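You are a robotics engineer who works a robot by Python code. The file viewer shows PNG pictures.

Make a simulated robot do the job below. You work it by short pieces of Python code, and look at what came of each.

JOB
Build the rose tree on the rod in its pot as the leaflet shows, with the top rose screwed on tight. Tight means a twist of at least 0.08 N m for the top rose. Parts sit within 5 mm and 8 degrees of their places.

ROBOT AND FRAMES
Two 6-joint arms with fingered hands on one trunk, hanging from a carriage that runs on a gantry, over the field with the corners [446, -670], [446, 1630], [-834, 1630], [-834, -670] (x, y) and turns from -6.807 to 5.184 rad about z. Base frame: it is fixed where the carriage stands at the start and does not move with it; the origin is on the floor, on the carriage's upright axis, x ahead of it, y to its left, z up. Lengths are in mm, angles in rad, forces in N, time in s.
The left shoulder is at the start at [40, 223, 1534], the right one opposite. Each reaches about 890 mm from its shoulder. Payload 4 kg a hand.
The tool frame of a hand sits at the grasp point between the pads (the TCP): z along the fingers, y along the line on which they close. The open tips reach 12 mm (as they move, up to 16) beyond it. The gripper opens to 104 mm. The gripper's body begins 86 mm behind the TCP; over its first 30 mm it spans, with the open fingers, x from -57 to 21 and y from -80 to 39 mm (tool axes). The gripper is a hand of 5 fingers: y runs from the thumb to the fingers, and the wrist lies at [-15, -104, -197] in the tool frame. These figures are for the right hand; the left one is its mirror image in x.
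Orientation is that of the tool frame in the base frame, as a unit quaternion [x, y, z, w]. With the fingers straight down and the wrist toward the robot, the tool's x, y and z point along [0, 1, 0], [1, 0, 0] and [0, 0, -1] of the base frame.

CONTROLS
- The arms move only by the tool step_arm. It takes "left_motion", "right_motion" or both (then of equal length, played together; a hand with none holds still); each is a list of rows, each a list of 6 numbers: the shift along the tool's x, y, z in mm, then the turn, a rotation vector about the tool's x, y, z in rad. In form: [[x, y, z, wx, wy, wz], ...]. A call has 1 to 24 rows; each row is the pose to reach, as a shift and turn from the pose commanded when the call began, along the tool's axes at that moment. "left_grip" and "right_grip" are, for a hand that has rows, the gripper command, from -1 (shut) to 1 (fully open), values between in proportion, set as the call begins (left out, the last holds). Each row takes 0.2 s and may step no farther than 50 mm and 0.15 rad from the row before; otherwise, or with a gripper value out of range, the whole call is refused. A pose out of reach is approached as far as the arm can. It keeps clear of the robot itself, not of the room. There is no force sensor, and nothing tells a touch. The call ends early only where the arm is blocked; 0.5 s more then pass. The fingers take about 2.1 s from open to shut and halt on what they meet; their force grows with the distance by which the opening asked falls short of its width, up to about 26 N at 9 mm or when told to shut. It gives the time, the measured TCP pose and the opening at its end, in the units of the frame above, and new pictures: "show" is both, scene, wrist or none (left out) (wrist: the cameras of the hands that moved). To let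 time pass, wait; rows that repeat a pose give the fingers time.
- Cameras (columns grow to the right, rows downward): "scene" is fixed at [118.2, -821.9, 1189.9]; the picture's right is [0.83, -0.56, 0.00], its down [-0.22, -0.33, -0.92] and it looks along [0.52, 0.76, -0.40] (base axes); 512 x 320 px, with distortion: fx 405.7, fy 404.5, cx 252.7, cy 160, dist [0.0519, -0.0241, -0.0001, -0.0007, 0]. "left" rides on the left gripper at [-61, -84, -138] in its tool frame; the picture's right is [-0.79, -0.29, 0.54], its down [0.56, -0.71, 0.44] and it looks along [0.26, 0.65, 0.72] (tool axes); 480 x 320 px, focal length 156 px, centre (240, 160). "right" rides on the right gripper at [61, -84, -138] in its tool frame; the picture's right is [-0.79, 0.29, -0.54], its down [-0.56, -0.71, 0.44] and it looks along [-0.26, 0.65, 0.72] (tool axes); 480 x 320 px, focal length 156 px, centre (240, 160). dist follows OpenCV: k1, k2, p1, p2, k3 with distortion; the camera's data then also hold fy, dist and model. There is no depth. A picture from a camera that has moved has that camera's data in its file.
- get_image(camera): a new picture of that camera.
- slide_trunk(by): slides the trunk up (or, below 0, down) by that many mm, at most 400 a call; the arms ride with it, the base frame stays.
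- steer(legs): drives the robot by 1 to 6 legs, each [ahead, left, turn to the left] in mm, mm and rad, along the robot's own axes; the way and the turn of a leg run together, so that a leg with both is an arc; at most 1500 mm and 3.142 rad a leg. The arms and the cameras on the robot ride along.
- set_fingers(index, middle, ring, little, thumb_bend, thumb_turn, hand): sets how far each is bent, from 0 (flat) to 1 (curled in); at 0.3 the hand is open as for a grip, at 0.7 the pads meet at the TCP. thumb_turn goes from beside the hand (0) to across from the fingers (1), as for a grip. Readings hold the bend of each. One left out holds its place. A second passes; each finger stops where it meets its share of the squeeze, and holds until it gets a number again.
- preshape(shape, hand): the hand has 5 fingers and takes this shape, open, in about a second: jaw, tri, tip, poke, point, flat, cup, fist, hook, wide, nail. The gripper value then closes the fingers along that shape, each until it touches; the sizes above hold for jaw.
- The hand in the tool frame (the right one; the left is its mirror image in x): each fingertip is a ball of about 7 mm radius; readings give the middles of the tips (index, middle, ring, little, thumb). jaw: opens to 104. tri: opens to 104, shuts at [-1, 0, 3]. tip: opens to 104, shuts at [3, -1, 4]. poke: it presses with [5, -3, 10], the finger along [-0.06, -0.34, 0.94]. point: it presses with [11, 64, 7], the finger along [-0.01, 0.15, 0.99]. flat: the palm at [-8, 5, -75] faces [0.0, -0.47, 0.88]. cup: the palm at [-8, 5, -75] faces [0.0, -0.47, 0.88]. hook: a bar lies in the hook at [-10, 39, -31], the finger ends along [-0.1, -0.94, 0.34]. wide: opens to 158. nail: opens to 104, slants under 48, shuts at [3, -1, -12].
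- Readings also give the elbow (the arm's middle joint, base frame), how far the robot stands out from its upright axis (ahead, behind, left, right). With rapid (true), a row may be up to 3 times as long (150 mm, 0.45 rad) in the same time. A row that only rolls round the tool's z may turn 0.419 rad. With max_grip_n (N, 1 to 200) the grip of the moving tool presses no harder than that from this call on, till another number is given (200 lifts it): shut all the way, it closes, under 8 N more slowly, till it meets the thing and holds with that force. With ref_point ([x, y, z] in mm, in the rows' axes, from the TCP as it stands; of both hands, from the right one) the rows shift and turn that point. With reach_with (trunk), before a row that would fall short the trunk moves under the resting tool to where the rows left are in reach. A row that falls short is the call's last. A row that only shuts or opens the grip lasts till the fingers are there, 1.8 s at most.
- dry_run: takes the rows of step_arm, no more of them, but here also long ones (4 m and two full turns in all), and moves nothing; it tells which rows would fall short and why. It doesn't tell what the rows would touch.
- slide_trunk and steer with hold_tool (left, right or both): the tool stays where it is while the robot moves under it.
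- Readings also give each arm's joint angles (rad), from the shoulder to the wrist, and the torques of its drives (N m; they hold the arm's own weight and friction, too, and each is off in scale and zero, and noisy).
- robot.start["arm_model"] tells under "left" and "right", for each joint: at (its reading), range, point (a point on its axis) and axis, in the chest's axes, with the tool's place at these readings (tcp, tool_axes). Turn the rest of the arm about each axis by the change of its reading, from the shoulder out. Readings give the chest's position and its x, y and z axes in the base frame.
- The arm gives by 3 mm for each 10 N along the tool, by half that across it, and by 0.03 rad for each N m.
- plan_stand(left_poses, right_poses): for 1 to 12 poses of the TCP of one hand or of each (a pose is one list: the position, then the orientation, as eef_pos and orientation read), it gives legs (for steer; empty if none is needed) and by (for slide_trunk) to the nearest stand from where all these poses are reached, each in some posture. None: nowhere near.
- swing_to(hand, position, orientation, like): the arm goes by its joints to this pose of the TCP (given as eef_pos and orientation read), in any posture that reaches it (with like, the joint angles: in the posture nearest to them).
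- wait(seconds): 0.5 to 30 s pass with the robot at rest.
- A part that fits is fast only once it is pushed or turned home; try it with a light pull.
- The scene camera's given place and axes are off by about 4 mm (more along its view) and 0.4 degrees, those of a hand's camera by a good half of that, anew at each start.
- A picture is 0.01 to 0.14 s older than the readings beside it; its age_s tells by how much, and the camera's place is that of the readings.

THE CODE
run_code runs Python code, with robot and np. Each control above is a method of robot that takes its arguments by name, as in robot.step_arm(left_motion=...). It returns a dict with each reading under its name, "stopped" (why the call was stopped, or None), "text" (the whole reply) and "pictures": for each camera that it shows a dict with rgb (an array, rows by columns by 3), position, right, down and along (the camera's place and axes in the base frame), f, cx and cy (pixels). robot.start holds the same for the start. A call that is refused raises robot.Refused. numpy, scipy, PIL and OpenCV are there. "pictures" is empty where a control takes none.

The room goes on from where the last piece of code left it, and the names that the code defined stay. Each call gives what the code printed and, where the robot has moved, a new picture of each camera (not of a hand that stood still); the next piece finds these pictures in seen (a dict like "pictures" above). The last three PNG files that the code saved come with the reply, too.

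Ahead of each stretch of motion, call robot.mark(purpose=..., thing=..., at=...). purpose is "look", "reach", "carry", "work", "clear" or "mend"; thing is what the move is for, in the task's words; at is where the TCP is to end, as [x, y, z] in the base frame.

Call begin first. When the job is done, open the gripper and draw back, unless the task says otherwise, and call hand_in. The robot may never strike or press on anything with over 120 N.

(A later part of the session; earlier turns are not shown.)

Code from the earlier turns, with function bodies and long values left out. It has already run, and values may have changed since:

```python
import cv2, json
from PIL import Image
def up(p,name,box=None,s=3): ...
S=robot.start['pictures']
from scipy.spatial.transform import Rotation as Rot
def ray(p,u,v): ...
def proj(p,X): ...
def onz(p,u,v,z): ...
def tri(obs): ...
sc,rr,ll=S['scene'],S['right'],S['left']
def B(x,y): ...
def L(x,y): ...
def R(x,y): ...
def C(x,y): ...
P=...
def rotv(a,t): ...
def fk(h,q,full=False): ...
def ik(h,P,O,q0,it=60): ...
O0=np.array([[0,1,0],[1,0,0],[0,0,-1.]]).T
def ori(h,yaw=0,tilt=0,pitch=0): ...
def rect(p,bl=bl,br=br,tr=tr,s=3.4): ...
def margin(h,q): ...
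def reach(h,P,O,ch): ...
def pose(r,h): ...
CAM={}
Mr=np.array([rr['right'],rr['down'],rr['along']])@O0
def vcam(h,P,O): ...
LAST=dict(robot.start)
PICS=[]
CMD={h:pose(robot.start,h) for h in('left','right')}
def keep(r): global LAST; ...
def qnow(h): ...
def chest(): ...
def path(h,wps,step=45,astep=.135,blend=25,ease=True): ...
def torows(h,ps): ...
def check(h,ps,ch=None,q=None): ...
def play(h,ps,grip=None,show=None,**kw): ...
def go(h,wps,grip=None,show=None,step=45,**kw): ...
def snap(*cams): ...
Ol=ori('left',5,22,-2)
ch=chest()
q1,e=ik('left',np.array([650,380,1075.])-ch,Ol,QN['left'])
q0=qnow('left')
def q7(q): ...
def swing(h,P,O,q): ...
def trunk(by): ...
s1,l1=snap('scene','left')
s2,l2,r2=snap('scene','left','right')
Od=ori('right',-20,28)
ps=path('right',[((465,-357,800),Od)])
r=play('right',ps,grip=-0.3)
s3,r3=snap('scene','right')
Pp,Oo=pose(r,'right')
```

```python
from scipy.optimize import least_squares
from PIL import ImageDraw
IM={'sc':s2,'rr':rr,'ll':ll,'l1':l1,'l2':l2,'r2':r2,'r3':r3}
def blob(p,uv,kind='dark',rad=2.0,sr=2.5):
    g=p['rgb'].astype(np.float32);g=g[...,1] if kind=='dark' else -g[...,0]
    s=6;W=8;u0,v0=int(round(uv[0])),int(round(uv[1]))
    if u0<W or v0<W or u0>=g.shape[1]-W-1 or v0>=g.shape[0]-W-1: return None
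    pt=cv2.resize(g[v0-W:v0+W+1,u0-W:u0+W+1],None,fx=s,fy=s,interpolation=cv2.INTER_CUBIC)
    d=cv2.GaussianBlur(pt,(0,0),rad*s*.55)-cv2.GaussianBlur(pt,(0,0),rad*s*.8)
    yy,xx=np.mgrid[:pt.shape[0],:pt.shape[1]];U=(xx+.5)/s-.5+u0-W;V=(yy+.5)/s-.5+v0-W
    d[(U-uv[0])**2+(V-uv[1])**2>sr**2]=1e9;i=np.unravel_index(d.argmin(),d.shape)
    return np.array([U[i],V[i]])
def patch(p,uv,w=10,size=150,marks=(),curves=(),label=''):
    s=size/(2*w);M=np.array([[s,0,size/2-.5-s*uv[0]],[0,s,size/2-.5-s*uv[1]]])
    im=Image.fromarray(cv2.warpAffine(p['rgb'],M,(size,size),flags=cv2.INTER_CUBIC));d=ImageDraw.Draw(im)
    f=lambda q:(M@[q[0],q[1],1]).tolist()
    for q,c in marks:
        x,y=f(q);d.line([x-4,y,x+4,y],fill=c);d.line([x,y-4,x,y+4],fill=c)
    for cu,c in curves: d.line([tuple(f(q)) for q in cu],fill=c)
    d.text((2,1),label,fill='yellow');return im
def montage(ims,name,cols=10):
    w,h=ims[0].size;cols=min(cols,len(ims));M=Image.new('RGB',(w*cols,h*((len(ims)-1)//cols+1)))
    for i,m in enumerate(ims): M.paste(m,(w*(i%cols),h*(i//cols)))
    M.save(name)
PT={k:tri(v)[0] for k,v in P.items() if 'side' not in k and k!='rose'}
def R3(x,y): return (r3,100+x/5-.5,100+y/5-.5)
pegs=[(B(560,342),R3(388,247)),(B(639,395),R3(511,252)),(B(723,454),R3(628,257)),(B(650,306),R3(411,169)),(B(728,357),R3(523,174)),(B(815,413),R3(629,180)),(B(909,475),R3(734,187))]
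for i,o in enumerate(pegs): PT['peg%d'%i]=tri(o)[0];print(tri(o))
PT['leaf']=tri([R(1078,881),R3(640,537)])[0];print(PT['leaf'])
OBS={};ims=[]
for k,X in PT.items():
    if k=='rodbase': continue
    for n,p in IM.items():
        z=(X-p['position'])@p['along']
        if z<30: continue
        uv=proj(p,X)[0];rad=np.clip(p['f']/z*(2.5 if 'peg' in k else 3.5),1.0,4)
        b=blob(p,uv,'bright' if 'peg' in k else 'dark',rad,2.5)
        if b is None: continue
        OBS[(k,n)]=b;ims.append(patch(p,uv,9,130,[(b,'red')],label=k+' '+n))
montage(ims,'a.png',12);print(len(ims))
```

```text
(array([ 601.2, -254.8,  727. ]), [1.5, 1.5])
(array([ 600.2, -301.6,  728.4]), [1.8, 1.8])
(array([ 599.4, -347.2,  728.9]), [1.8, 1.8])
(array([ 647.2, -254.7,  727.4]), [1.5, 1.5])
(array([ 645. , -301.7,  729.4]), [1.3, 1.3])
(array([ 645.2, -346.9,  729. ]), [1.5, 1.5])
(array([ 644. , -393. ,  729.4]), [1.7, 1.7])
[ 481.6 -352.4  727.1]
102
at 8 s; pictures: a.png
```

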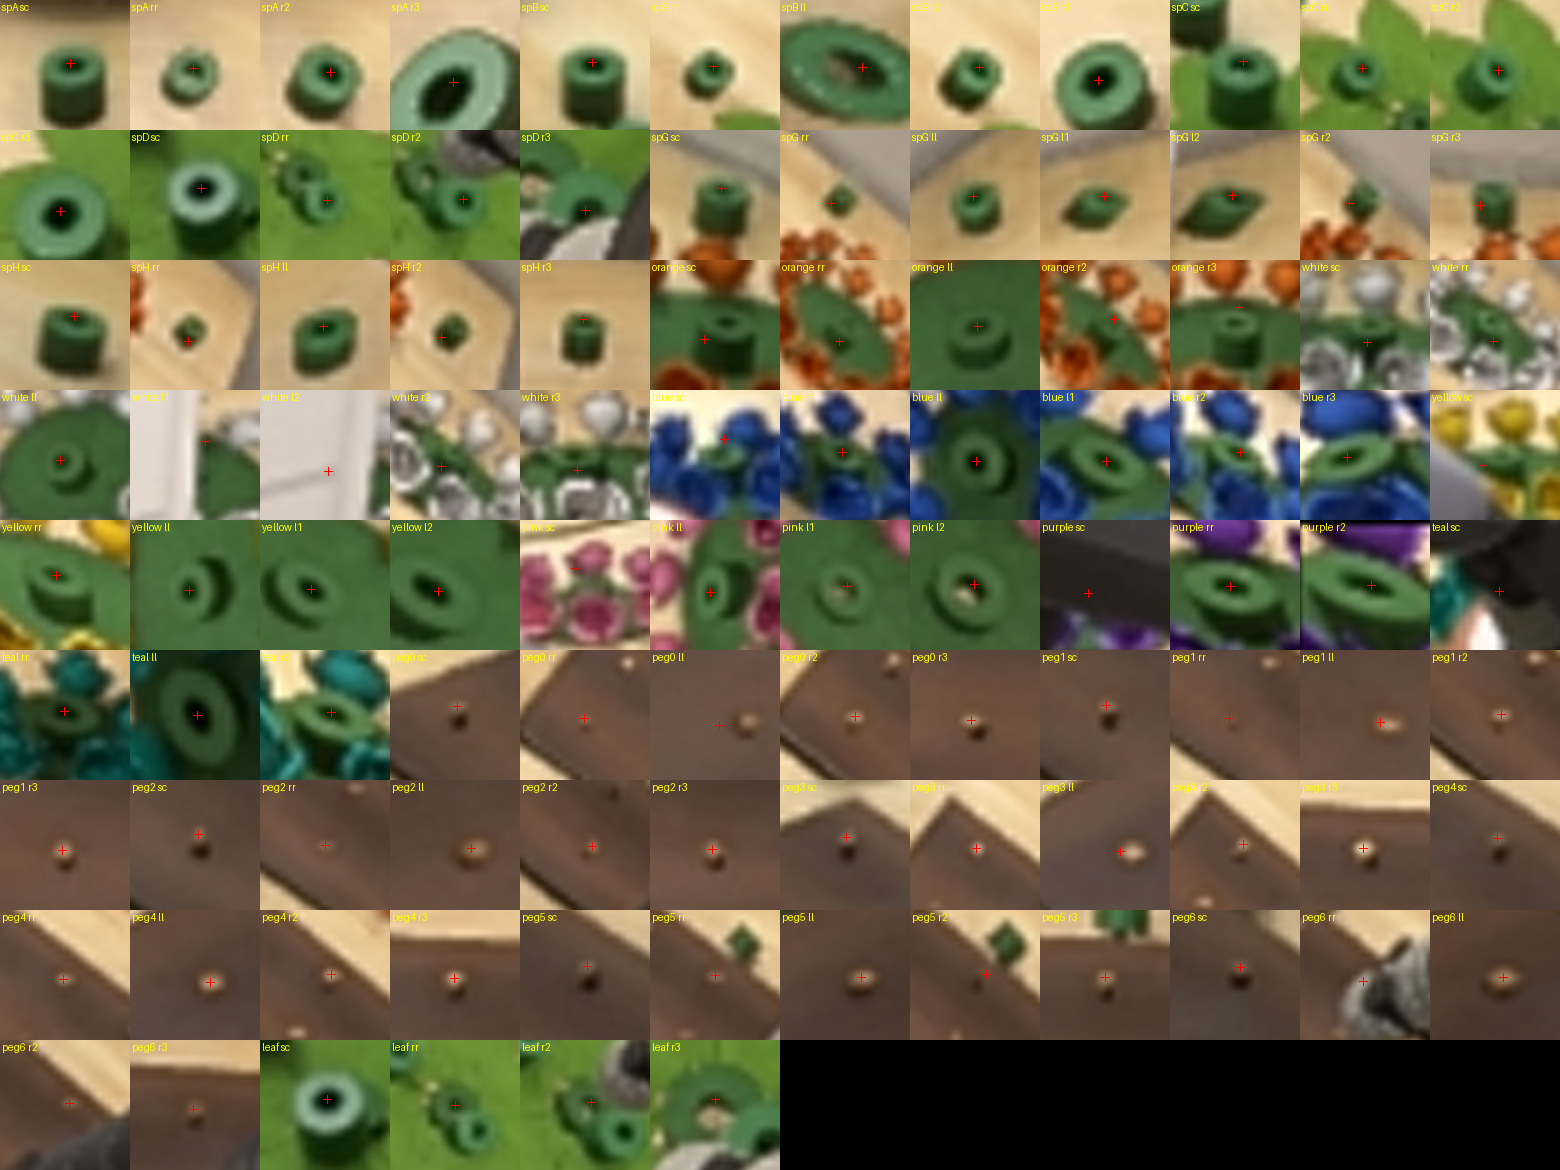

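```python
good={'spA':'sc rr r2','spB':'sc rr r2 r3','spC':'sc rr r2 r3','spD':'sc rr r2','spG':'sc ll l1 l2','spH':'sc ll','orange':'ll','white':'ll','blue':'rr ll l1 r2 r3','yellow':'rr ll l1 l2','pink':'ll','purple':'rr r2','teal':'rr ll r2',
'peg0':'sc rr r2 r3','peg1':'sc rr r2 r3','peg2':'sc rr r2 r3','peg3':'sc rr r2 r3','peg4':'sc rr ll r2 r3','peg5':'sc rr ll r3','peg6':'sc ll r2 r3','leaf':'rr'}
OB={(k,n):OBS[(k,n)] for k in good for n in good[k].split()}
def cellpt(k,n,x,y,X=None):
    uv=proj(IM[n],PT[k])[0];return uv+(np.array([x,y])-64.5)*18/130
OB[('spA','r3')]=cellpt('spA','r3',446-390,88);OB[('spB','ll')]=cellpt('spB','ll',854-780,71)
OB[('leaf','r3')]=cellpt('leaf','r3',715-650,1109-1040);OB[('leaf','r2')]=cellpt('leaf','r2',583-520,1103-1040)
OB[('orange','sc')]=cellpt('orange','sc',727-650,322-260);OB[('orange','r3')]=cellpt('orange','r3',1238-1170,322-260)
OB[('white','sc')]=cellpt('white','sc',1374-1300,325-260);OB[('pink','l2')]=cellpt('pink','l2',968-910,589-520);OB[('pink','l1')]=cellpt('pink','l1',840-780,590-520)
for k in('peg0','peg1','peg2','peg3'): OB[(k,'ll')]=blob(ll,proj(ll,PT[k])[0]+[2,0],'bright',1.2,3)
def corr(p,d):
    A=np.array([p['right'],p['down'],p['along']],float);q=dict(p)
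    q['position']=np.array(p['position'],float)+d[:3]@A;A=Rot.from_rotvec(d[3:]*1e-3).as_matrix()@A
    q['right'],q['down'],q['along']=A;return q
MNT={c:np.zeros(6) for c in('scene','left','right')};DI={}
SIG={'scene':np.array([3,3,5,5,5,5.]),'left':np.array([2,2,2.5,3,3,3.]),'right':np.array([2,2,2.5,3,3,3.])}
GROUPS=[['spA','spB','spG','spH'],['peg%d'%i for i in range(7)],['orange','white','blue','yellow','pink','purple','teal']]
RODL=[]   # (image name, uv on the rod's centre line)
def ba(verbose=True):
    global ROD
    ks=sorted({k for k,n in OB});ns=sorted({n for k,n in OB if IM[n]['cam']!='scene'}|{n for n,_ in RODL if IM[n]['cam']!='scene'});cs=list(MNT)
    x0=np.r_[np.concatenate([MNT[c] for c in cs]),np.concatenate([DI.get(n,np.zeros(6)) for n in ns]),np.concatenate([PT[k] for k in ks])]
    byn={}
    for (k,n),uv in OB.items(): byn.setdefault(n,[]).append((k,uv))
    def un(x):
        return ({c:x[6*i:6*i+6] for i,c in enumerate(cs)},{n:x[18+6*i:24+6*i] for i,n in enumerate(ns)},dict(zip(ks,x[18+6*len(ns):].reshape(-1,3))))
    def f(x):
        m,d,X=un(x);r=[]
        cc={n:corr(IM[n],m[IM[n]['cam']]+d.get(n,0)) for n in set(byn)|{n for n,_ in RODL}}
        for n,l in byn.items(): r.append(((proj(cc[n],np.array([X[k] for k,_ in l]))-np.array([u for _,u in l]))/.3).ravel())
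        for n,uv in RODL:
            a,b=proj(cc[n],np.array([X['rodbase'],X['rodtop']]));t=(b-a)/np.linalg.norm(b-a);r.append([(t[0]*(uv[1]-a[1])-t[1]*(uv[0]-a[0]))/.25])
        if 'rodtop' in X: r.append((X['rodtop']-X['rodbase'])[:2]/.3)
        for c in cs: r.append(m[c]/SIG[c])
        for n in ns: r.append(d[n]/[.5,.5,.5,1.5,1.5,1.5])
        for g in GROUPS:
            z=np.array([X[k][2] for k in g if k in X]);r.append((z-z.mean())/.2)
        return np.concatenate(r)
    s=least_squares(f,x0,loss='soft_l1',max_nfev=25);m,d,X=un(s.x);MNT.update(m);DI.update(d);PT.update(X)
    sd=np.sqrt(np.diag(np.linalg.inv(s.jac.T@s.jac)));sm,_,sX=un(sd)
    if verbose:
        print('rms',np.sqrt(np.mean(s.fun**2)))
        for c in cs: print(c,MNT[c],sm[c])
        for k in ks:
            if 'peg' not in k or k=='peg0': print(k,PT[k],sX[k])
        print({n:d[n].round(1).tolist() for n in ns})
def cc(p): return corr(p,MNT[p['cam']])
ba()
ims=[]
for n,p in IM.items():
    for X in([485,-152,778],[487,-151,1037]):
        q=cc(p)
        if (X-q['position'])@q['along']>20:
            uv=proj(q,X)[0]
            if 0<uv[0]<480 and 0<uv[1]<320: ims.append(patch(p,uv,14,300,[(uv,'red')],label=n+str(uv.round(1))))
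montage(ims,'a.png',5)
```

```text
rms 0.5025675472135636
scene [-1.25  2.19  1.37 -1.39  3.43  0.83] [2.47 2.54 3.03 2.86 3.07 2.16]
left [-0.2   0.43 -0.33 -1.44 -0.67 -0.62] [1.54 1.47 1.72 2.39 2.03 1.95]
right [-0.79 -1.02  1.02  0.52  0.21  4.35] [1.29 1.4  1.81 2.22 2.07 2.28]
blue [625.7  -39.87 734.06] [2.02 1.45 1.42]
leaf [ 484.62 -352.51  722.11] [2.55 1.32 4.08]
orange [ 776.82 -311.26  734.06] [2.36 1.41 1.43]
peg0 [ 594.93 -256.58  732.21] [1.94 1.27 1.46]
pink [624.43 267.94 734.01] [2.08 1.55 1.43]
purple [453.62  99.32 734.03] [2.02 1.66 1.43]
spA [ 418.42 -241.71  732.6 ] [1.72 1.27 1.45]
spB [ 497.14 -274.96  732.62] [1.79 1.22 1.45]
spC [ 481.89 -317.67  739.65] [1.82 1.26 1.63]
spD [ 469.75 -362.96  739.73] [1.81 1.32 1.59]
spG [ 864.5  -273.22  732.61] [2.6  1.56 1.46]
spH [ 810.95 -396.7   732.63] [2.48 1.52 1.46]
teal [495.01 -16.71 734.04] [1.87 1.38 1.43]
white [ 799.86 -145.41  734.  ] [2.58 1.61 1.43]
yellow [589.54 122.09 734.06] [2.   1.52 1.42]
{'l1': [0.1, -0.1, -0.0, -0.1, -0.3, 0.4], 'l2': [0.1, -0.0, 0.0, -0.4, -0.6, 0.0], 'll': [-0.2, 0.1, 0.0, 0.1, 0.7, -0.6], 'r2': [-0.2, 0.2, -0.5, 0.4, 2.4, 0.0], 'r3': [0.1, -0.3, 0.6, -0.1, -0.8, 0.3], 'rr': [0.0, 0.0, 0.0, -0.1, -0.5, 0.3]}
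at 8 s; pictures: a.png
```

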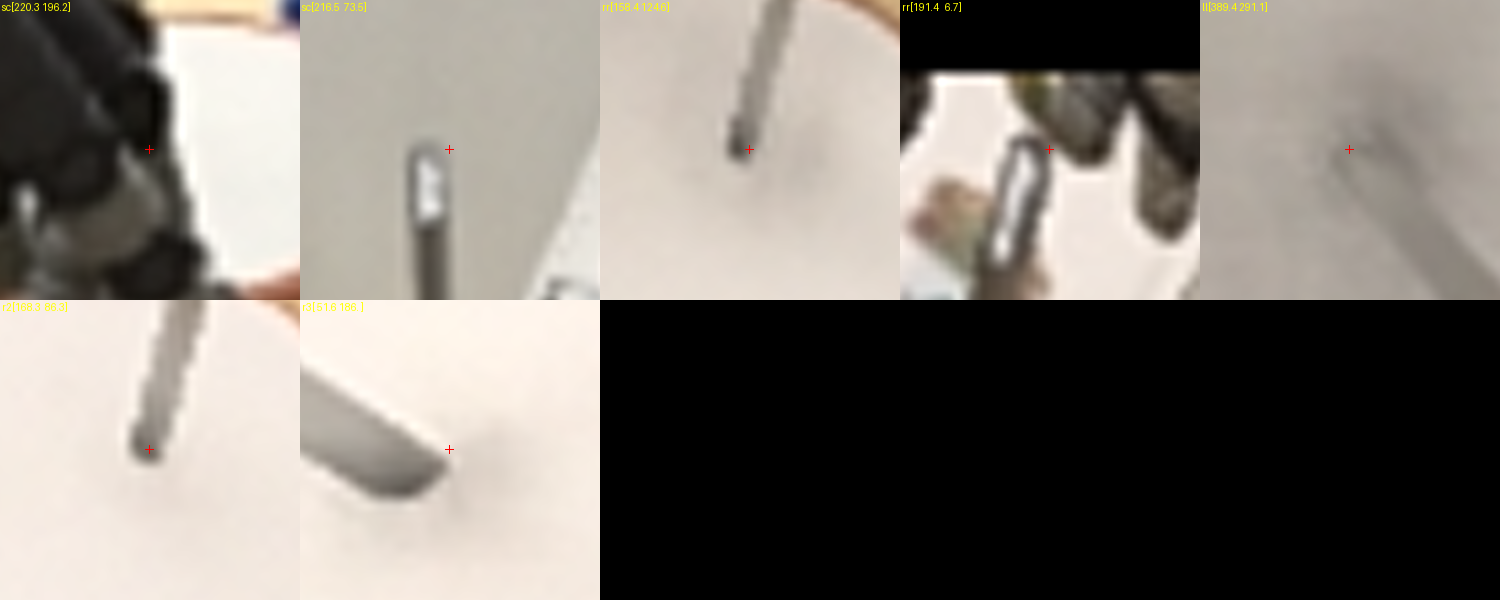

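```python
PT['rodtop']=np.array([485,-151,1037.]);PT['rodbase']=np.array([485,-151,778.])
OB[('rodtop','sc')]=np.array([214.5,72.7]);OB[('rodtop','rr')]=np.array([189.4,5.25])
OB[('rodbase','rr')]=np.array([157.5,124.5]);OB[('rodbase','r2')]=np.array([168.2,85.9]);OB[('rodbase','r3')]=np.array([47.45,188.1]);OB[('rodbase','sc')]=np.array([219.0,196.3])
ba()
def circ(X,r,ax=(0,0,1),n=40):
    ax=np.array(ax,float);ax/=np.linalg.norm(ax);a=np.cross(ax,[1,0.01,0.02]);a/=np.linalg.norm(a);b=np.cross(ax,a);t=np.linspace(0,2*np.pi,n)
    return np.array(X)+r*(np.outer(np.cos(t),a)+np.outer(np.sin(t),b))
def cyl(q,X,D=18,H=14,d=7,ax=(0,0,1),col='red'):
    ax=np.array(ax,float);ax/=np.linalg.norm(ax)
    return [(proj(q,circ(X,D/2,ax)),col),(proj(q,circ(X,d/2,ax)),col),(proj(q,circ(X-H*ax,D/2,ax)),'blue')]
ims=[]
for k,n in[('spA','r3'),('spB','r3'),('spC','r3'),('spD','r3'),('spA','sc'),('spB','sc'),('spC','sc'),('spD','sc'),('spA','r2'),('spB','ll'),('spH','sc'),('spG','sc'),('yellow','l2'),('orange','sc'),('purple','r2')]:
    q=cc(IM[n]);ims.append(patch(IM[n],proj(q,PT[k]-[0,0,5])[0],14 if n in('r3','ll') else 10,300,curves=cyl(q,PT[k]),label=k+n))
montage(ims,'a.png',5)
```

```text
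rms 0.5129835072130665
scene [-2.1   2.87  2.22 -1.89  2.59  1.01] [2.44 2.56 2.63 2.89 2.91 1.65]
left [-0.09  0.51 -0.28 -1.43 -0.68 -0.91] [1.51 1.48 1.75 2.35 2.01 1.95]
right [-0.67 -0.82  1.26  0.63  1.02  3.79] [1.22 1.35 1.85 2.14 1.92 2.15]
blue [625.61 -39.84 734.02] [1.98 1.42 1.44]
leaf [ 484.65 -352.41  721.66] [2.51 1.3  3.97]
orange [ 776.5  -311.19  734.02] [2.29 1.41 1.45]
peg0 [ 594.75 -256.52  732.08] [1.91 1.25 1.47]
pink [624.38 267.94 733.97] [2.05 1.52 1.45]
purple [453.55  99.51 733.99] [1.99 1.63 1.45]
rodbase [ 482.71 -150.67  778.3 ] [1.85 1.39 1.56]
rodtop [ 482.7  -150.58 1038.23] [1.87 1.39 1.45]
spA [ 418.38 -241.63  732.46] [1.72 1.23 1.47]
spB [ 496.97 -274.89  732.49] [1.77 1.19 1.47]
spC [ 481.78 -317.58  739.5 ] [1.81 1.23 1.64]
spD [ 469.5  -362.83  739.63] [1.82 1.3  1.61]
spG [ 864.27 -273.17  732.47] [2.52 1.55 1.47]
spH [ 810.61 -396.58  732.5 ] [2.41 1.52 1.47]
teal [494.89 -16.64 734.  ] [1.85 1.36 1.45]
white [ 799.66 -145.44  733.96] [2.52 1.59 1.45]
yellow [589.46 122.17 734.03] [1.96 1.5  1.44]
{'l1': [0.1, -0.1, -0.0, -0.1, -0.3, 0.4], 'l2': [0.1, -0.0, 0.0, -0.5, -0.5, 0.1], 'll': [-0.1, 0.1, 0.0, 0.2, 0.7, -0.7], 'r2': [-0.3, 0.2, -0.6, 0.2, 2.3, 0.3], 'r3': [0.0, -0.3, 0.6, 0.1, -0.8, 0.1], 'rr': [0.2, 0.1, 0.0, -0.1, -0.3, 0.3]}
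at 8 s; pictures: a.png
```

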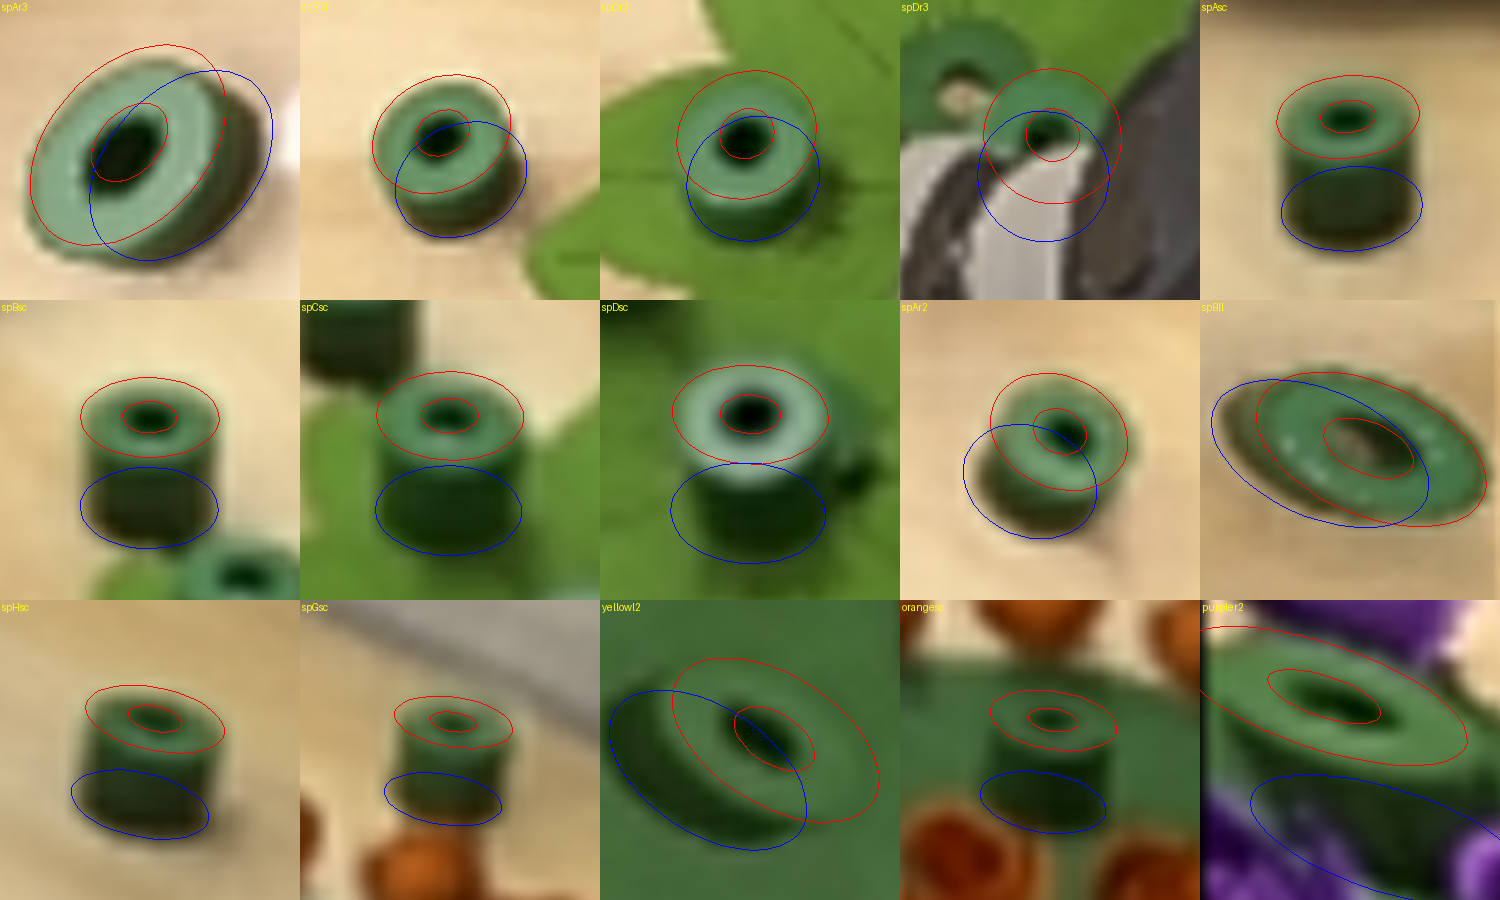

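```python
PC=np.array([3.8,-2,3.5]);PD=np.array([7,28,1.4])
def gori(yaw,tilt=28):
    d=PD/np.linalg.norm(PD);u=np.array([np.sin(np.radians(tilt)),0,-np.cos(np.radians(tilt))]);u-=d*(u@d);u/=np.linalg.norm(u)
    return Rot.from_euler('z',yaw,degrees=True).as_matrix()@np.array([d,np.cross(u,d),u])
BIAS=np.array([0.,-.8,1.8])
def gp(X,O,*a): return (np.array(X,float)-O@PC-BIAS,O,*a)
def tips(r=None,h='right'):
    r=r or LAST;P_,O_=pose(r,h);t=np.array(r[h+'_fingertips']);return P_+t[[0,4]]@O_.T
O=gori(-22);X=np.array([470.5,-362,735.])
ps=path('right',[gp(X+[0,0,25],O,30),gp(X,O,14)]);print(len(ps),check('right',ps))
r=play('right',ps,grip=-0.42);print(tips(),tips().mean(0),r['right_fingertips'])
s4,r4=snap('scene','right');up(r4,'a.png',(180,140,300,240),s=9);up(s4,'b.png',(230,220,330,300),s=10)
Pp,Oo=pose(r,'right');print(Oo.T@(r4['position']-Pp))
```

```text
4 (0.31, 0.2, array([ 0.03,  0.22,  1.09,  0.36, -0.41,  0.6 ]))
right t 8.8 at [ 469.3 -368.5  736.7] err [ 0.01 -2.04  2.25] [ 5. -1. -1.] w 27.1
[[ 489.87 -373.56  735.22]
 [ 451.9  -352.49  735.08]] [ 470.88 -363.03  735.15] [[7.0, 19.7, 3.7], [-9.5, -2.6, -47.9], [-26.1, -7.3, -54.7], [-41.8, -10.0, -62.1], [1.0, -23.3, 4.2]]
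[  59.55  -82.09 -138.24]
at 9 s; pictures: scene, right, a.png, b.png
```

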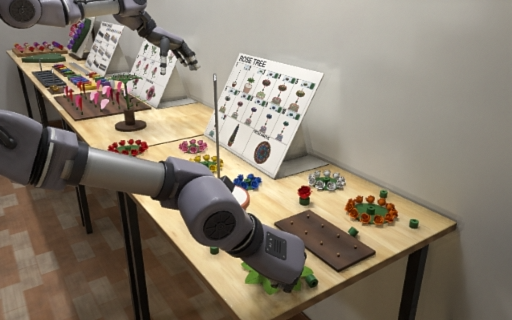

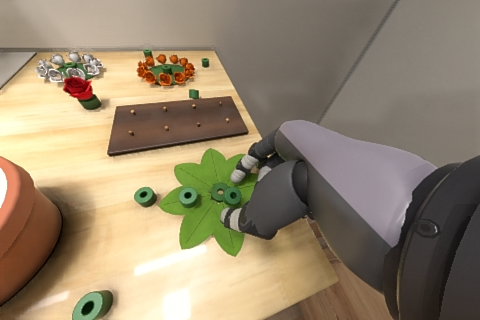

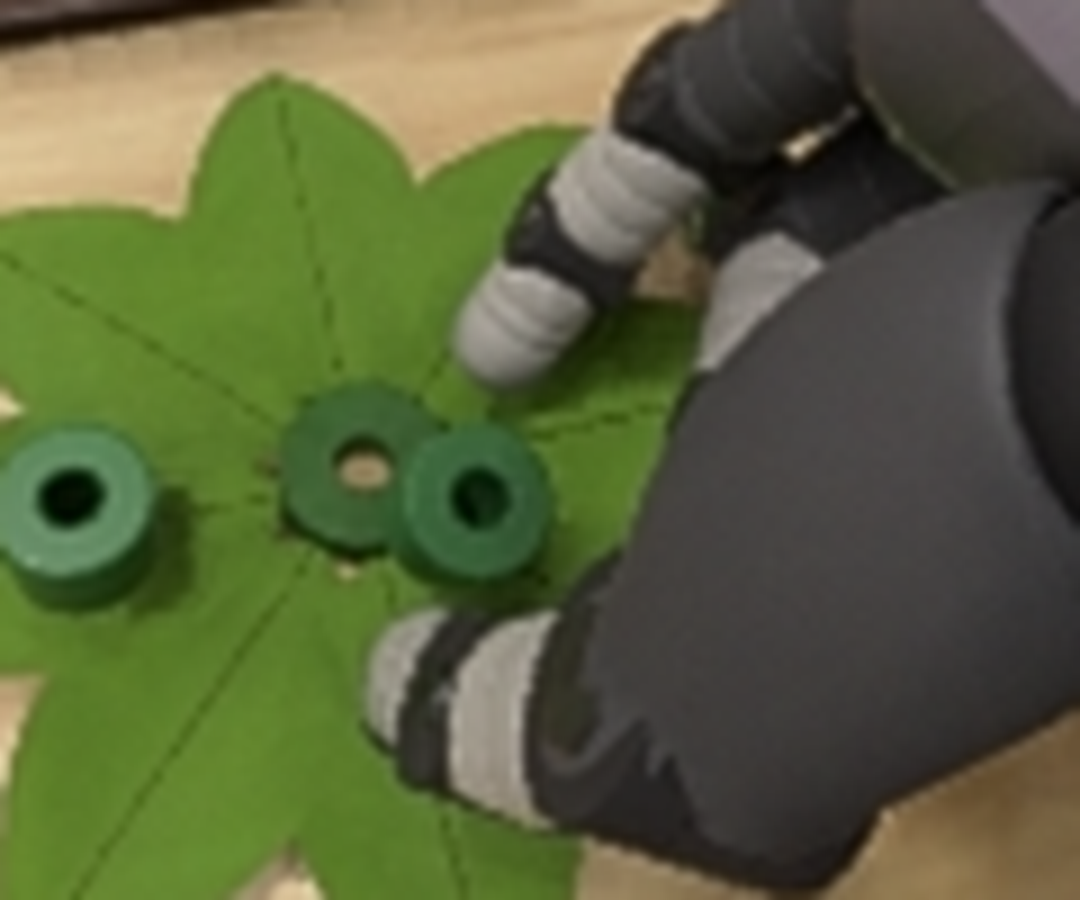

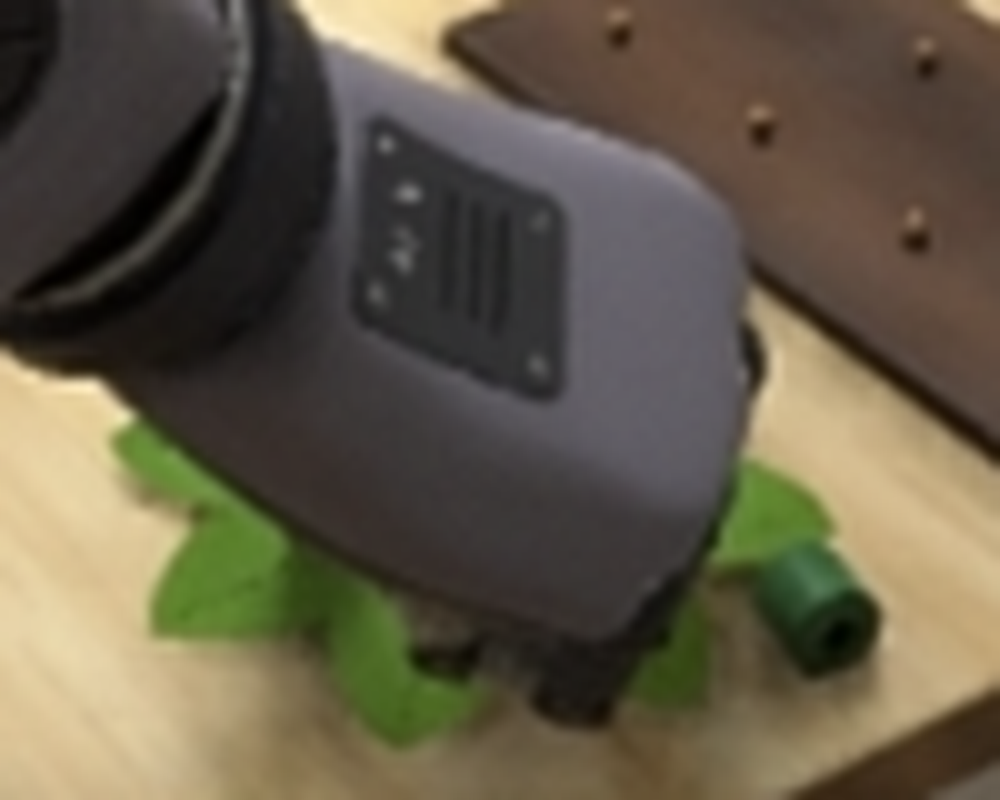

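```python
def addimg(n,p,keys,show=True,sr=2.5):
    IM[n]=p;q=cc(p);ims=[]
    for k in keys:
        X=PT[k];z=(X-q['position'])@q['along']
        if z<30: continue
        uv=proj(q,X)[0];rad=np.clip(p['f']/z*(2.5 if 'peg' in k else 3.5),1.0,4)
        b=blob(p,uv,'bright' if 'peg' in k else 'dark',rad,sr)
        if b is None: continue
        OB[(k,n)]=b;ims.append(patch(p,uv,9,130,[(b,'red')],label=k+' '+n))
    return ims
def ci(n): return corr(IM[n],MNT[IM[n]['cam']]+DI.get(n,0))
def ball(q,X,r=7): return proj(q,circ(X,r,X-q['position']))
PEG=['peg%d'%i for i in range(7)]
ims=addimg('r4',r4,PEG+['spA','spB','spC','spD','orange'])
OB[('leaf','r4')]=np.array([180+363/9-.5,140+461/9-.5])
ba();montage(ims,'b.png',12)
q=ci('r4');T=tips()
patch(r4,(232,195),35,900,curves=[(ball(q,t),'cyan') for t in T]+cyl(q,PT['spD'],17)+cyl(q,PT['leaf'],21,6)).save('a.png')
```

```text
rms 0.587324342851843
scene [-4.    3.26  2.4  -2.21  1.7   0.93] [2.58 2.65 2.45 2.97 2.97 1.64]
left [ 0.58  1.06 -1.09 -1.   -0.97 -1.09] [1.51 1.48 1.81 2.27 2.02 2.01]
right [-1.58 -0.08  0.73  0.65  0.62  3.48] [1.15 1.23 1.75 1.94 1.87 2.1 ]
blue [624.14 -40.21 734.46] [1.88 1.31 1.5 ]
leaf [ 483.62 -352.33  722.03] [2.56 1.14 4.3 ]
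orange [ 774.94 -311.09  734.49] [2.15 1.25 1.5 ]
peg0 [ 593.47 -256.64  732.43] [1.8  1.09 1.51]
pink [622.98 267.39 734.42] [1.99 1.46 1.51]
purple [452.36  98.93 734.44] [1.92 1.48 1.51]
rodbase [ 481.4  -150.64  778.61] [1.74 1.25 1.58]
rodtop [ 481.38 -150.54 1038.09] [1.76 1.24 1.5 ]
spA [ 416.8  -241.15  733.01] [1.62 1.07 1.51]
spB [ 495.68 -274.97  732.94] [1.67 1.04 1.51]
spC [ 480.21 -317.66  739.84] [1.72 1.07 1.75]
spD [ 468.17 -362.09  739.54] [1.67 1.08 1.64]
spG [ 862.46 -273.24  732.96] [2.35 1.42 1.52]
spH [ 808.83 -396.41  732.98] [2.26 1.37 1.51]
teal [493.58 -16.96 734.45] [1.77 1.23 1.51]
white [ 797.96 -145.69  734.41] [2.38 1.5  1.51]
yellow [588.08 121.66 734.47] [1.89 1.41 1.5 ]
{'l1': [0.1, -0.1, -0.0, -0.1, -0.4, 0.4], 'l2': [0.1, -0.0, -0.0, -0.5, -0.8, 0.1], 'll': [-0.2, 0.2, 0.0, 0.3, 1.0, -1.0], 'r2': [-0.2, 0.2, -0.8, 0.1, 1.8, -0.1], 'r3': [0.5, -0.3, 0.1, 0.4, -1.6, 0.0], 'r4': [-0.9, 0.0, 0.5, -0.3, 0.6, 0.6], 'rr': [0.2, 0.1, 0.0, -0.0, -0.5, 0.1]}
at 9 s; pictures: b.png, a.png
```

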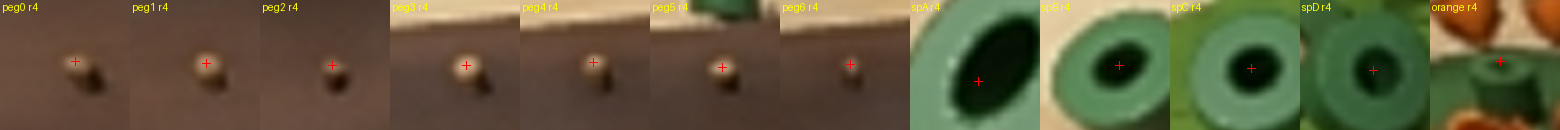

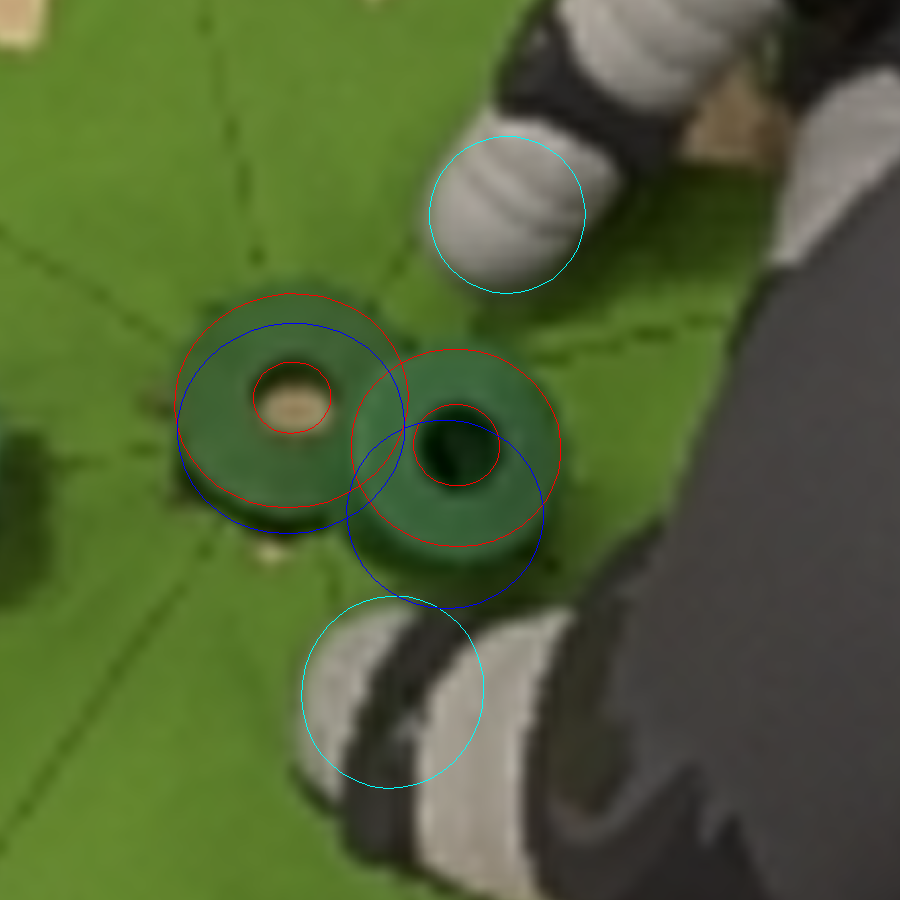

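```python
del OB[('spA','r4')]
q=cc(sc);print([onz(q,u/3-.5,v/3-.5,719) for u,v in[(302,470),(500,700),(700,930),(1000,850),(1368,668)]])
def shut(n=8,g=-1,h='right'):
    r=play(h,[CMD[h]],grip=g,max_grip_n=n);t=np.array(r[h+'_fingertips']);print(t[0],t[4],'mid',(t[0]+t[4])/2,'dist',np.linalg.norm(t[0]-t[4]).round(1));return r
shut(8)
robot.mark(purpose='carry',thing='spacer on the leaves',at=[405,-388,730])
O=CMD['right'][1]
r=go('right',[gp([470,-362,760],O,14),gp([425,-380,760],O,40),gp([406,-385,742],O,25)])
print(r['right_fingertips'])
s5,r5=snap('scene','right');q=cc(r5)
patch(r5,(232,195),35,900,curves=[(ball(q,t),'cyan') for t in tips()]).save('a.png')
```

```text
[array([367.8 , 363.42, 719.  ]), array([ 366.05, -130.91,  719.  ]), array([ 367.13, -391.2 ,  719.  ]), array([ 540.99, -433.6 ,  719.  ]), array([ 896.39, -437.33,  719.  ])]
right t 9.5 at [ 468.9 -368.2  737. ] err [-0.39 -1.74  2.55] [ 4.  1. -0.] w 10.6
[ 6.8 13.2  4.6] [  0.5 -17.1   4. ] mid [ 3.65 -1.95  4.3 ] dist 31.0
right t 11.0 at [ 404.7 -391.2  742.4] err [-0.09 -1.74  0.95] [ 4.  1. -0.] w 8.0
[[6.1, 12.0, 5.5], [-10.3, -3.2, -54.7], [-27.3, -6.7, -62.4], [-42.4, -8.7, -67.4], [-0.7, -14.3, 3.4]]
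at 11 s; pictures: scene, right, a.png
```

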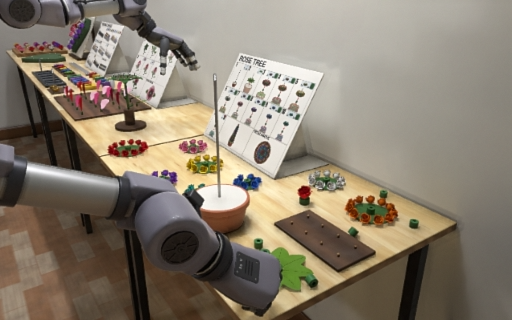

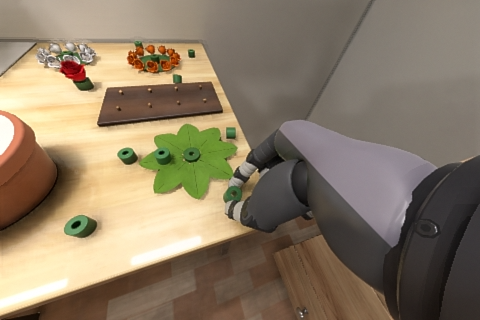

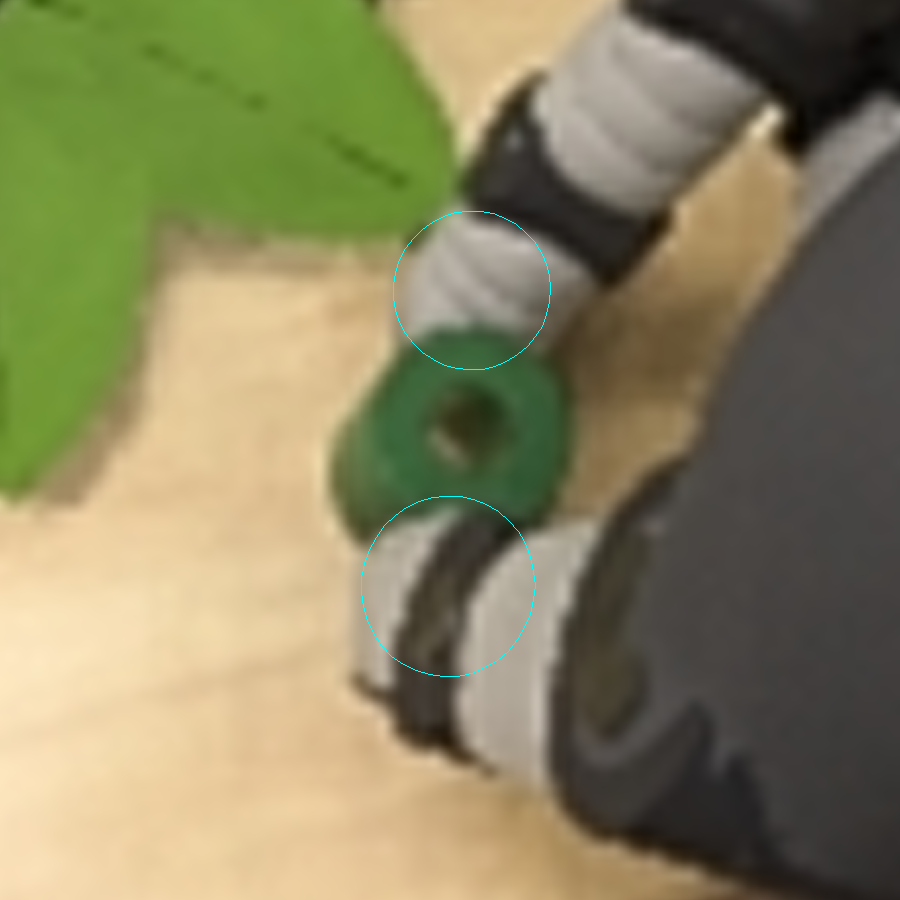

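```python
def tocam(p,h='right'):
    "camera of picture p expressed in the tool frame (mount)"
    t,M=CAM[h];return corr(dict(position=MOUNT0,right=M[0],down=M[1],along=M[2],f=155.8,cx=240.,cy=160.),MNT[h])
ms=[];Ms=[]
for p in [r2,r3,r4,r5]:
    Pp,Oo=pose(p['rd'],'right');ms.append(Oo.T@(p['position']-Pp));Ms.append(Rot.from_matrix((np.array([p['right'],p['down'],p['along']])@Oo)@Mr.T).as_rotvec()*1e3)
print(np.array(ms),np.array(Ms));MOUNT0=np.mean(ms,0)
O=gori(-22,5)
ps=path('right',[gp([406,-385,735],O,20),gp([406,-385,729.3],O,6)]);print(check('right',ps))
r=play('right',ps);print(tips())
r6=snap('right');q=cc(r6)
patch(r6,(232,195),35,700,curves=[(ball(q,t),'cyan') for t in tips()]+cyl(q,np.array([406,-385,733.]),17)).save('a.png')
```

```text
[[  59.2   -82.9  -139.1 ]
 [  59.55  -83.28 -137.9 ]
 [  59.55  -82.09 -138.24]
 [  59.82  -83.5  -139.03]] [[ 0.09 -0.87  1.88]
 [-1.77  0.47  0.45]
 [-0.81 -2.85  4.98]
 [-3.   -1.51  4.33]]
(0.34, 0.31, array([-0.12,  0.15,  1.18, -0.41, -0.51,  1.03]))
right t 12.3 at [ 404.9 -389.5  732.3] err [-0.22 -0.85  1.62] [3. 1. 2.] w 10.0
[[ 417.84 -390.91  728.87]
 [ 393.08 -379.69  729.31]]
at 12 s; pictures: scene, right, a.png
```

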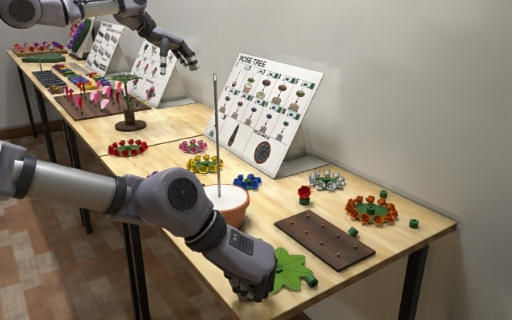

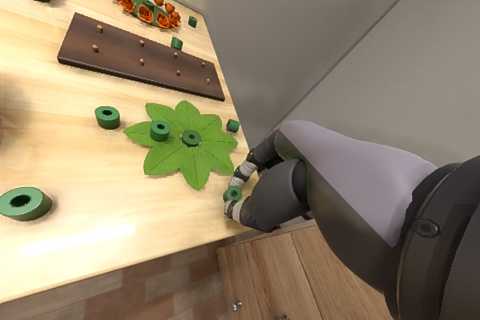

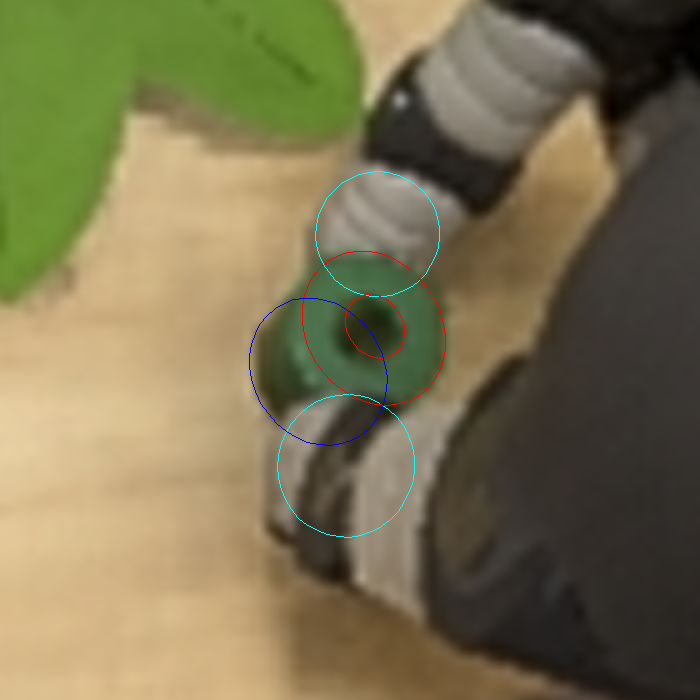

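```python
BIAS=np.array([0.,-1.4,1.8])
r=play('right',[CMD['right']],grip=-0.42)
r7=snap('right')
robot.mark(purpose='reach',thing='second spacer on the leaves',at=[480,-318,735])
O=gori(0,28);X=np.array([480.2,-317.7,734.5])
ps=path('right',[gp([406,-385,756],gori(-19,9),20),gp(X+[-8,-8,32],O,40),gp(X+[0,0,20],O,20),gp(X,O,12)]);print(len(ps),check('right',ps))
r=play('right',ps);print(tips().mean(0))
r8=snap('right');q=cc(r8)
montage([patch(r7,(232,195),35,700,curves=cyl(cc(r7),np.array([406,-385,733.]),17)),patch(r8,(232,195),35,700,curves=[(ball(q,t),'cyan') for t in tips()]+cyl(q,PT['spC'],17)+cyl(q,PT['leaf'],21,6))],'a.png')
```

```text
right t 14.0 at [ 405.  -389.4  732. ] err [-0.12 -0.75  1.32] [5. 2. 2.] w 35.0
8 (0.45, 0.25, array([ 0.13,  0.24,  1.04,  0.82, -0.6 , -0.09]))
right t 16.0 at [ 483.1 -324.1  735.6] err [ 2.05 -2.47  1.65] [ 2.  2. -1.] w 30.5
[ 481.96 -318.72  734.43]
at 16 s; pictures: scene, right, a.png
```

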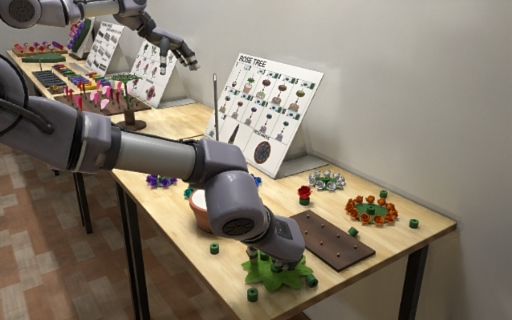

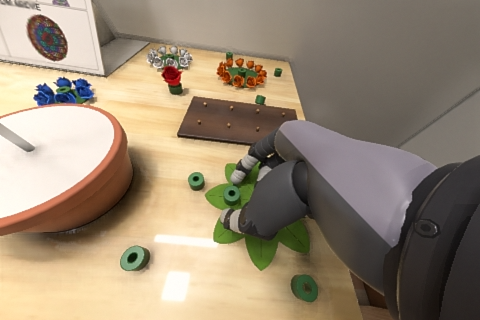

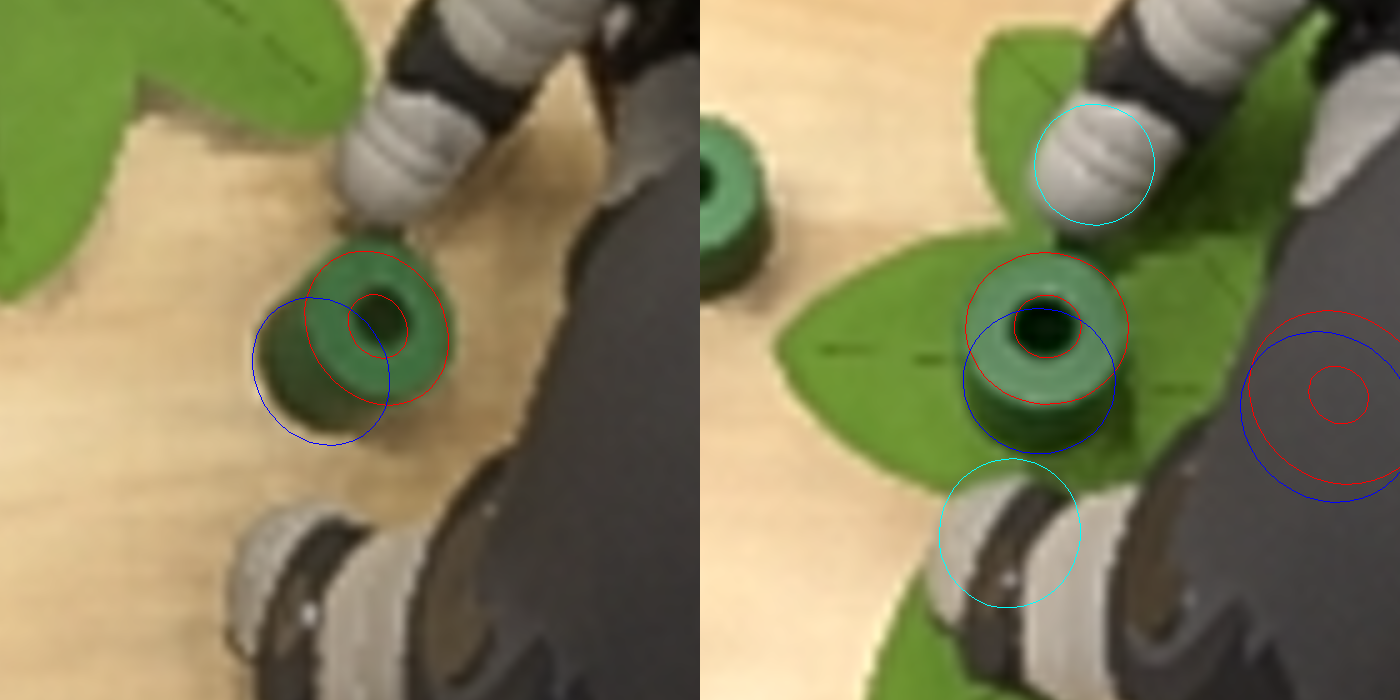

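```python
shut(8)
r9=snap('right')
robot.mark(purpose='carry',thing='second spacer on the leaves',at=[404,-310,730])
O=CMD['right'][1]
r=go('right',[gp([479,-318,755],O,14),gp([420,-312,755],O,40),gp([404,-310,740],O,25)])
print(r['right_fingertips'])
r10=snap('right')
montage([patch(r9,(232,195),25,700,curves=cyl(cc(r9),PT['spC'],17)),patch(r10,(232,195),25,700,curves=[(ball(cc(r10),t),'cyan') for t in tips()]+cyl(cc(r9),PT['spC'],17))],'a.png')
```

```text
right t 16.7 at [ 482.6 -325.7  736.4] err [ 1.55 -4.07  2.45] [ 3. -2. -2.] w 15.9
[ 7.3 13.4  5.3] [  0.6 -17.4   2.1] mid [ 3.95 -2.    3.7 ] dist 31.7
right t 18.1 at [ 403.5 -317.   738. ] err [-1.35 -3.07 -1.45] [-1.  3. -4.] w 12.5
[[5.8, 10.4, 4.6], [-9.6, -3.2, -55.1], [-27.4, -5.9, -63.3], [-41.7, -8.0, -67.3], [0.0, -14.7, 3.0]]
at 18 s; pictures: scene, right, a.png
```

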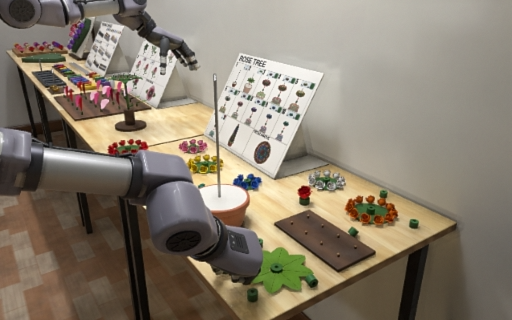

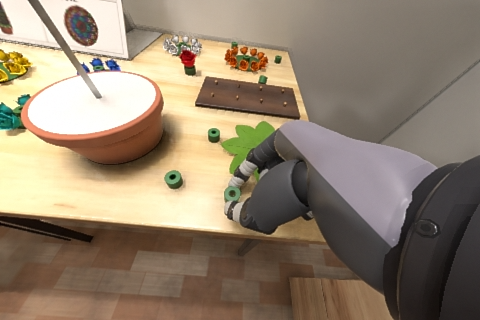

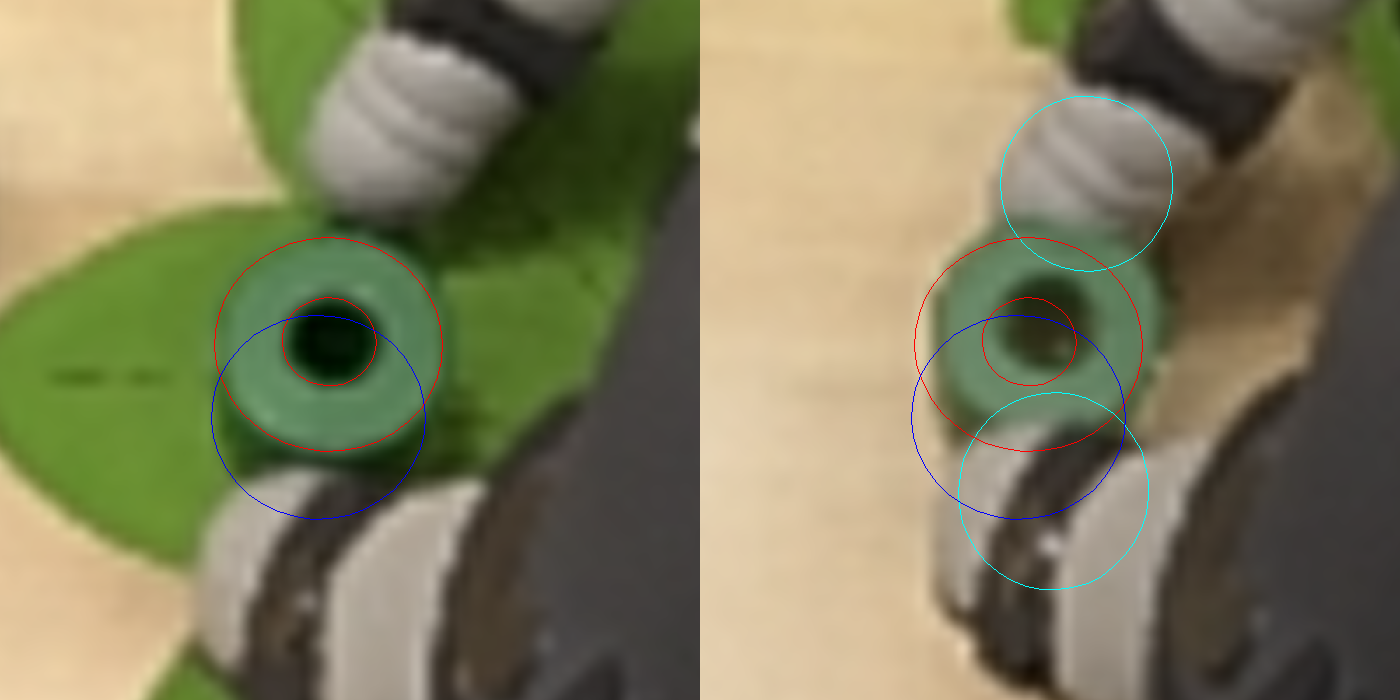

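```python
r=go('right',[gp([404,-310,729.3],O,6)]);print(tips().mean(0))
r=play('right',[CMD['right']],grip=-0.45)
robot.mark(purpose='reach',thing='leaves',at=[484,-352,765])
O=gori(15,28)
ps=path('right',[gp([404,-310,755],CMD['right'][1],20),gp([478,-352,765],O,40)]);print(check('right',ps))
r=play('right',ps)
s11,r11=snap('scene','right')
up(r11,'a.png',(150,130,320,300),s=6);up(s11,'b.png',(230,220,330,320),s=10);up(r5,'c.png',(130,115,250,205),s=10)
```

```text
right t 19.0 at [ 404.  -317.2  731.3] err [-0.85 -3.27  2.55] [ 2.  5. -0.] w 12.6
[ 402.39 -311.79  730.01]
right t 20.5 at [ 404.7 -318.2  730.1] err [-0.15 -4.27  1.35] [-1.  0. -3.] w 35.0
(0.51, 0.22, array([ 0.21,  0.37,  1.  ,  1.08, -0.84, -0.42]))
right t 21.8 at [ 480.5 -358.6  761. ] err [ 0.3  -3.07 -3.45] [ 5. -0.  2.] w 25.9
at 22 s; pictures: scene, right, a.png, b.png, c.png
```

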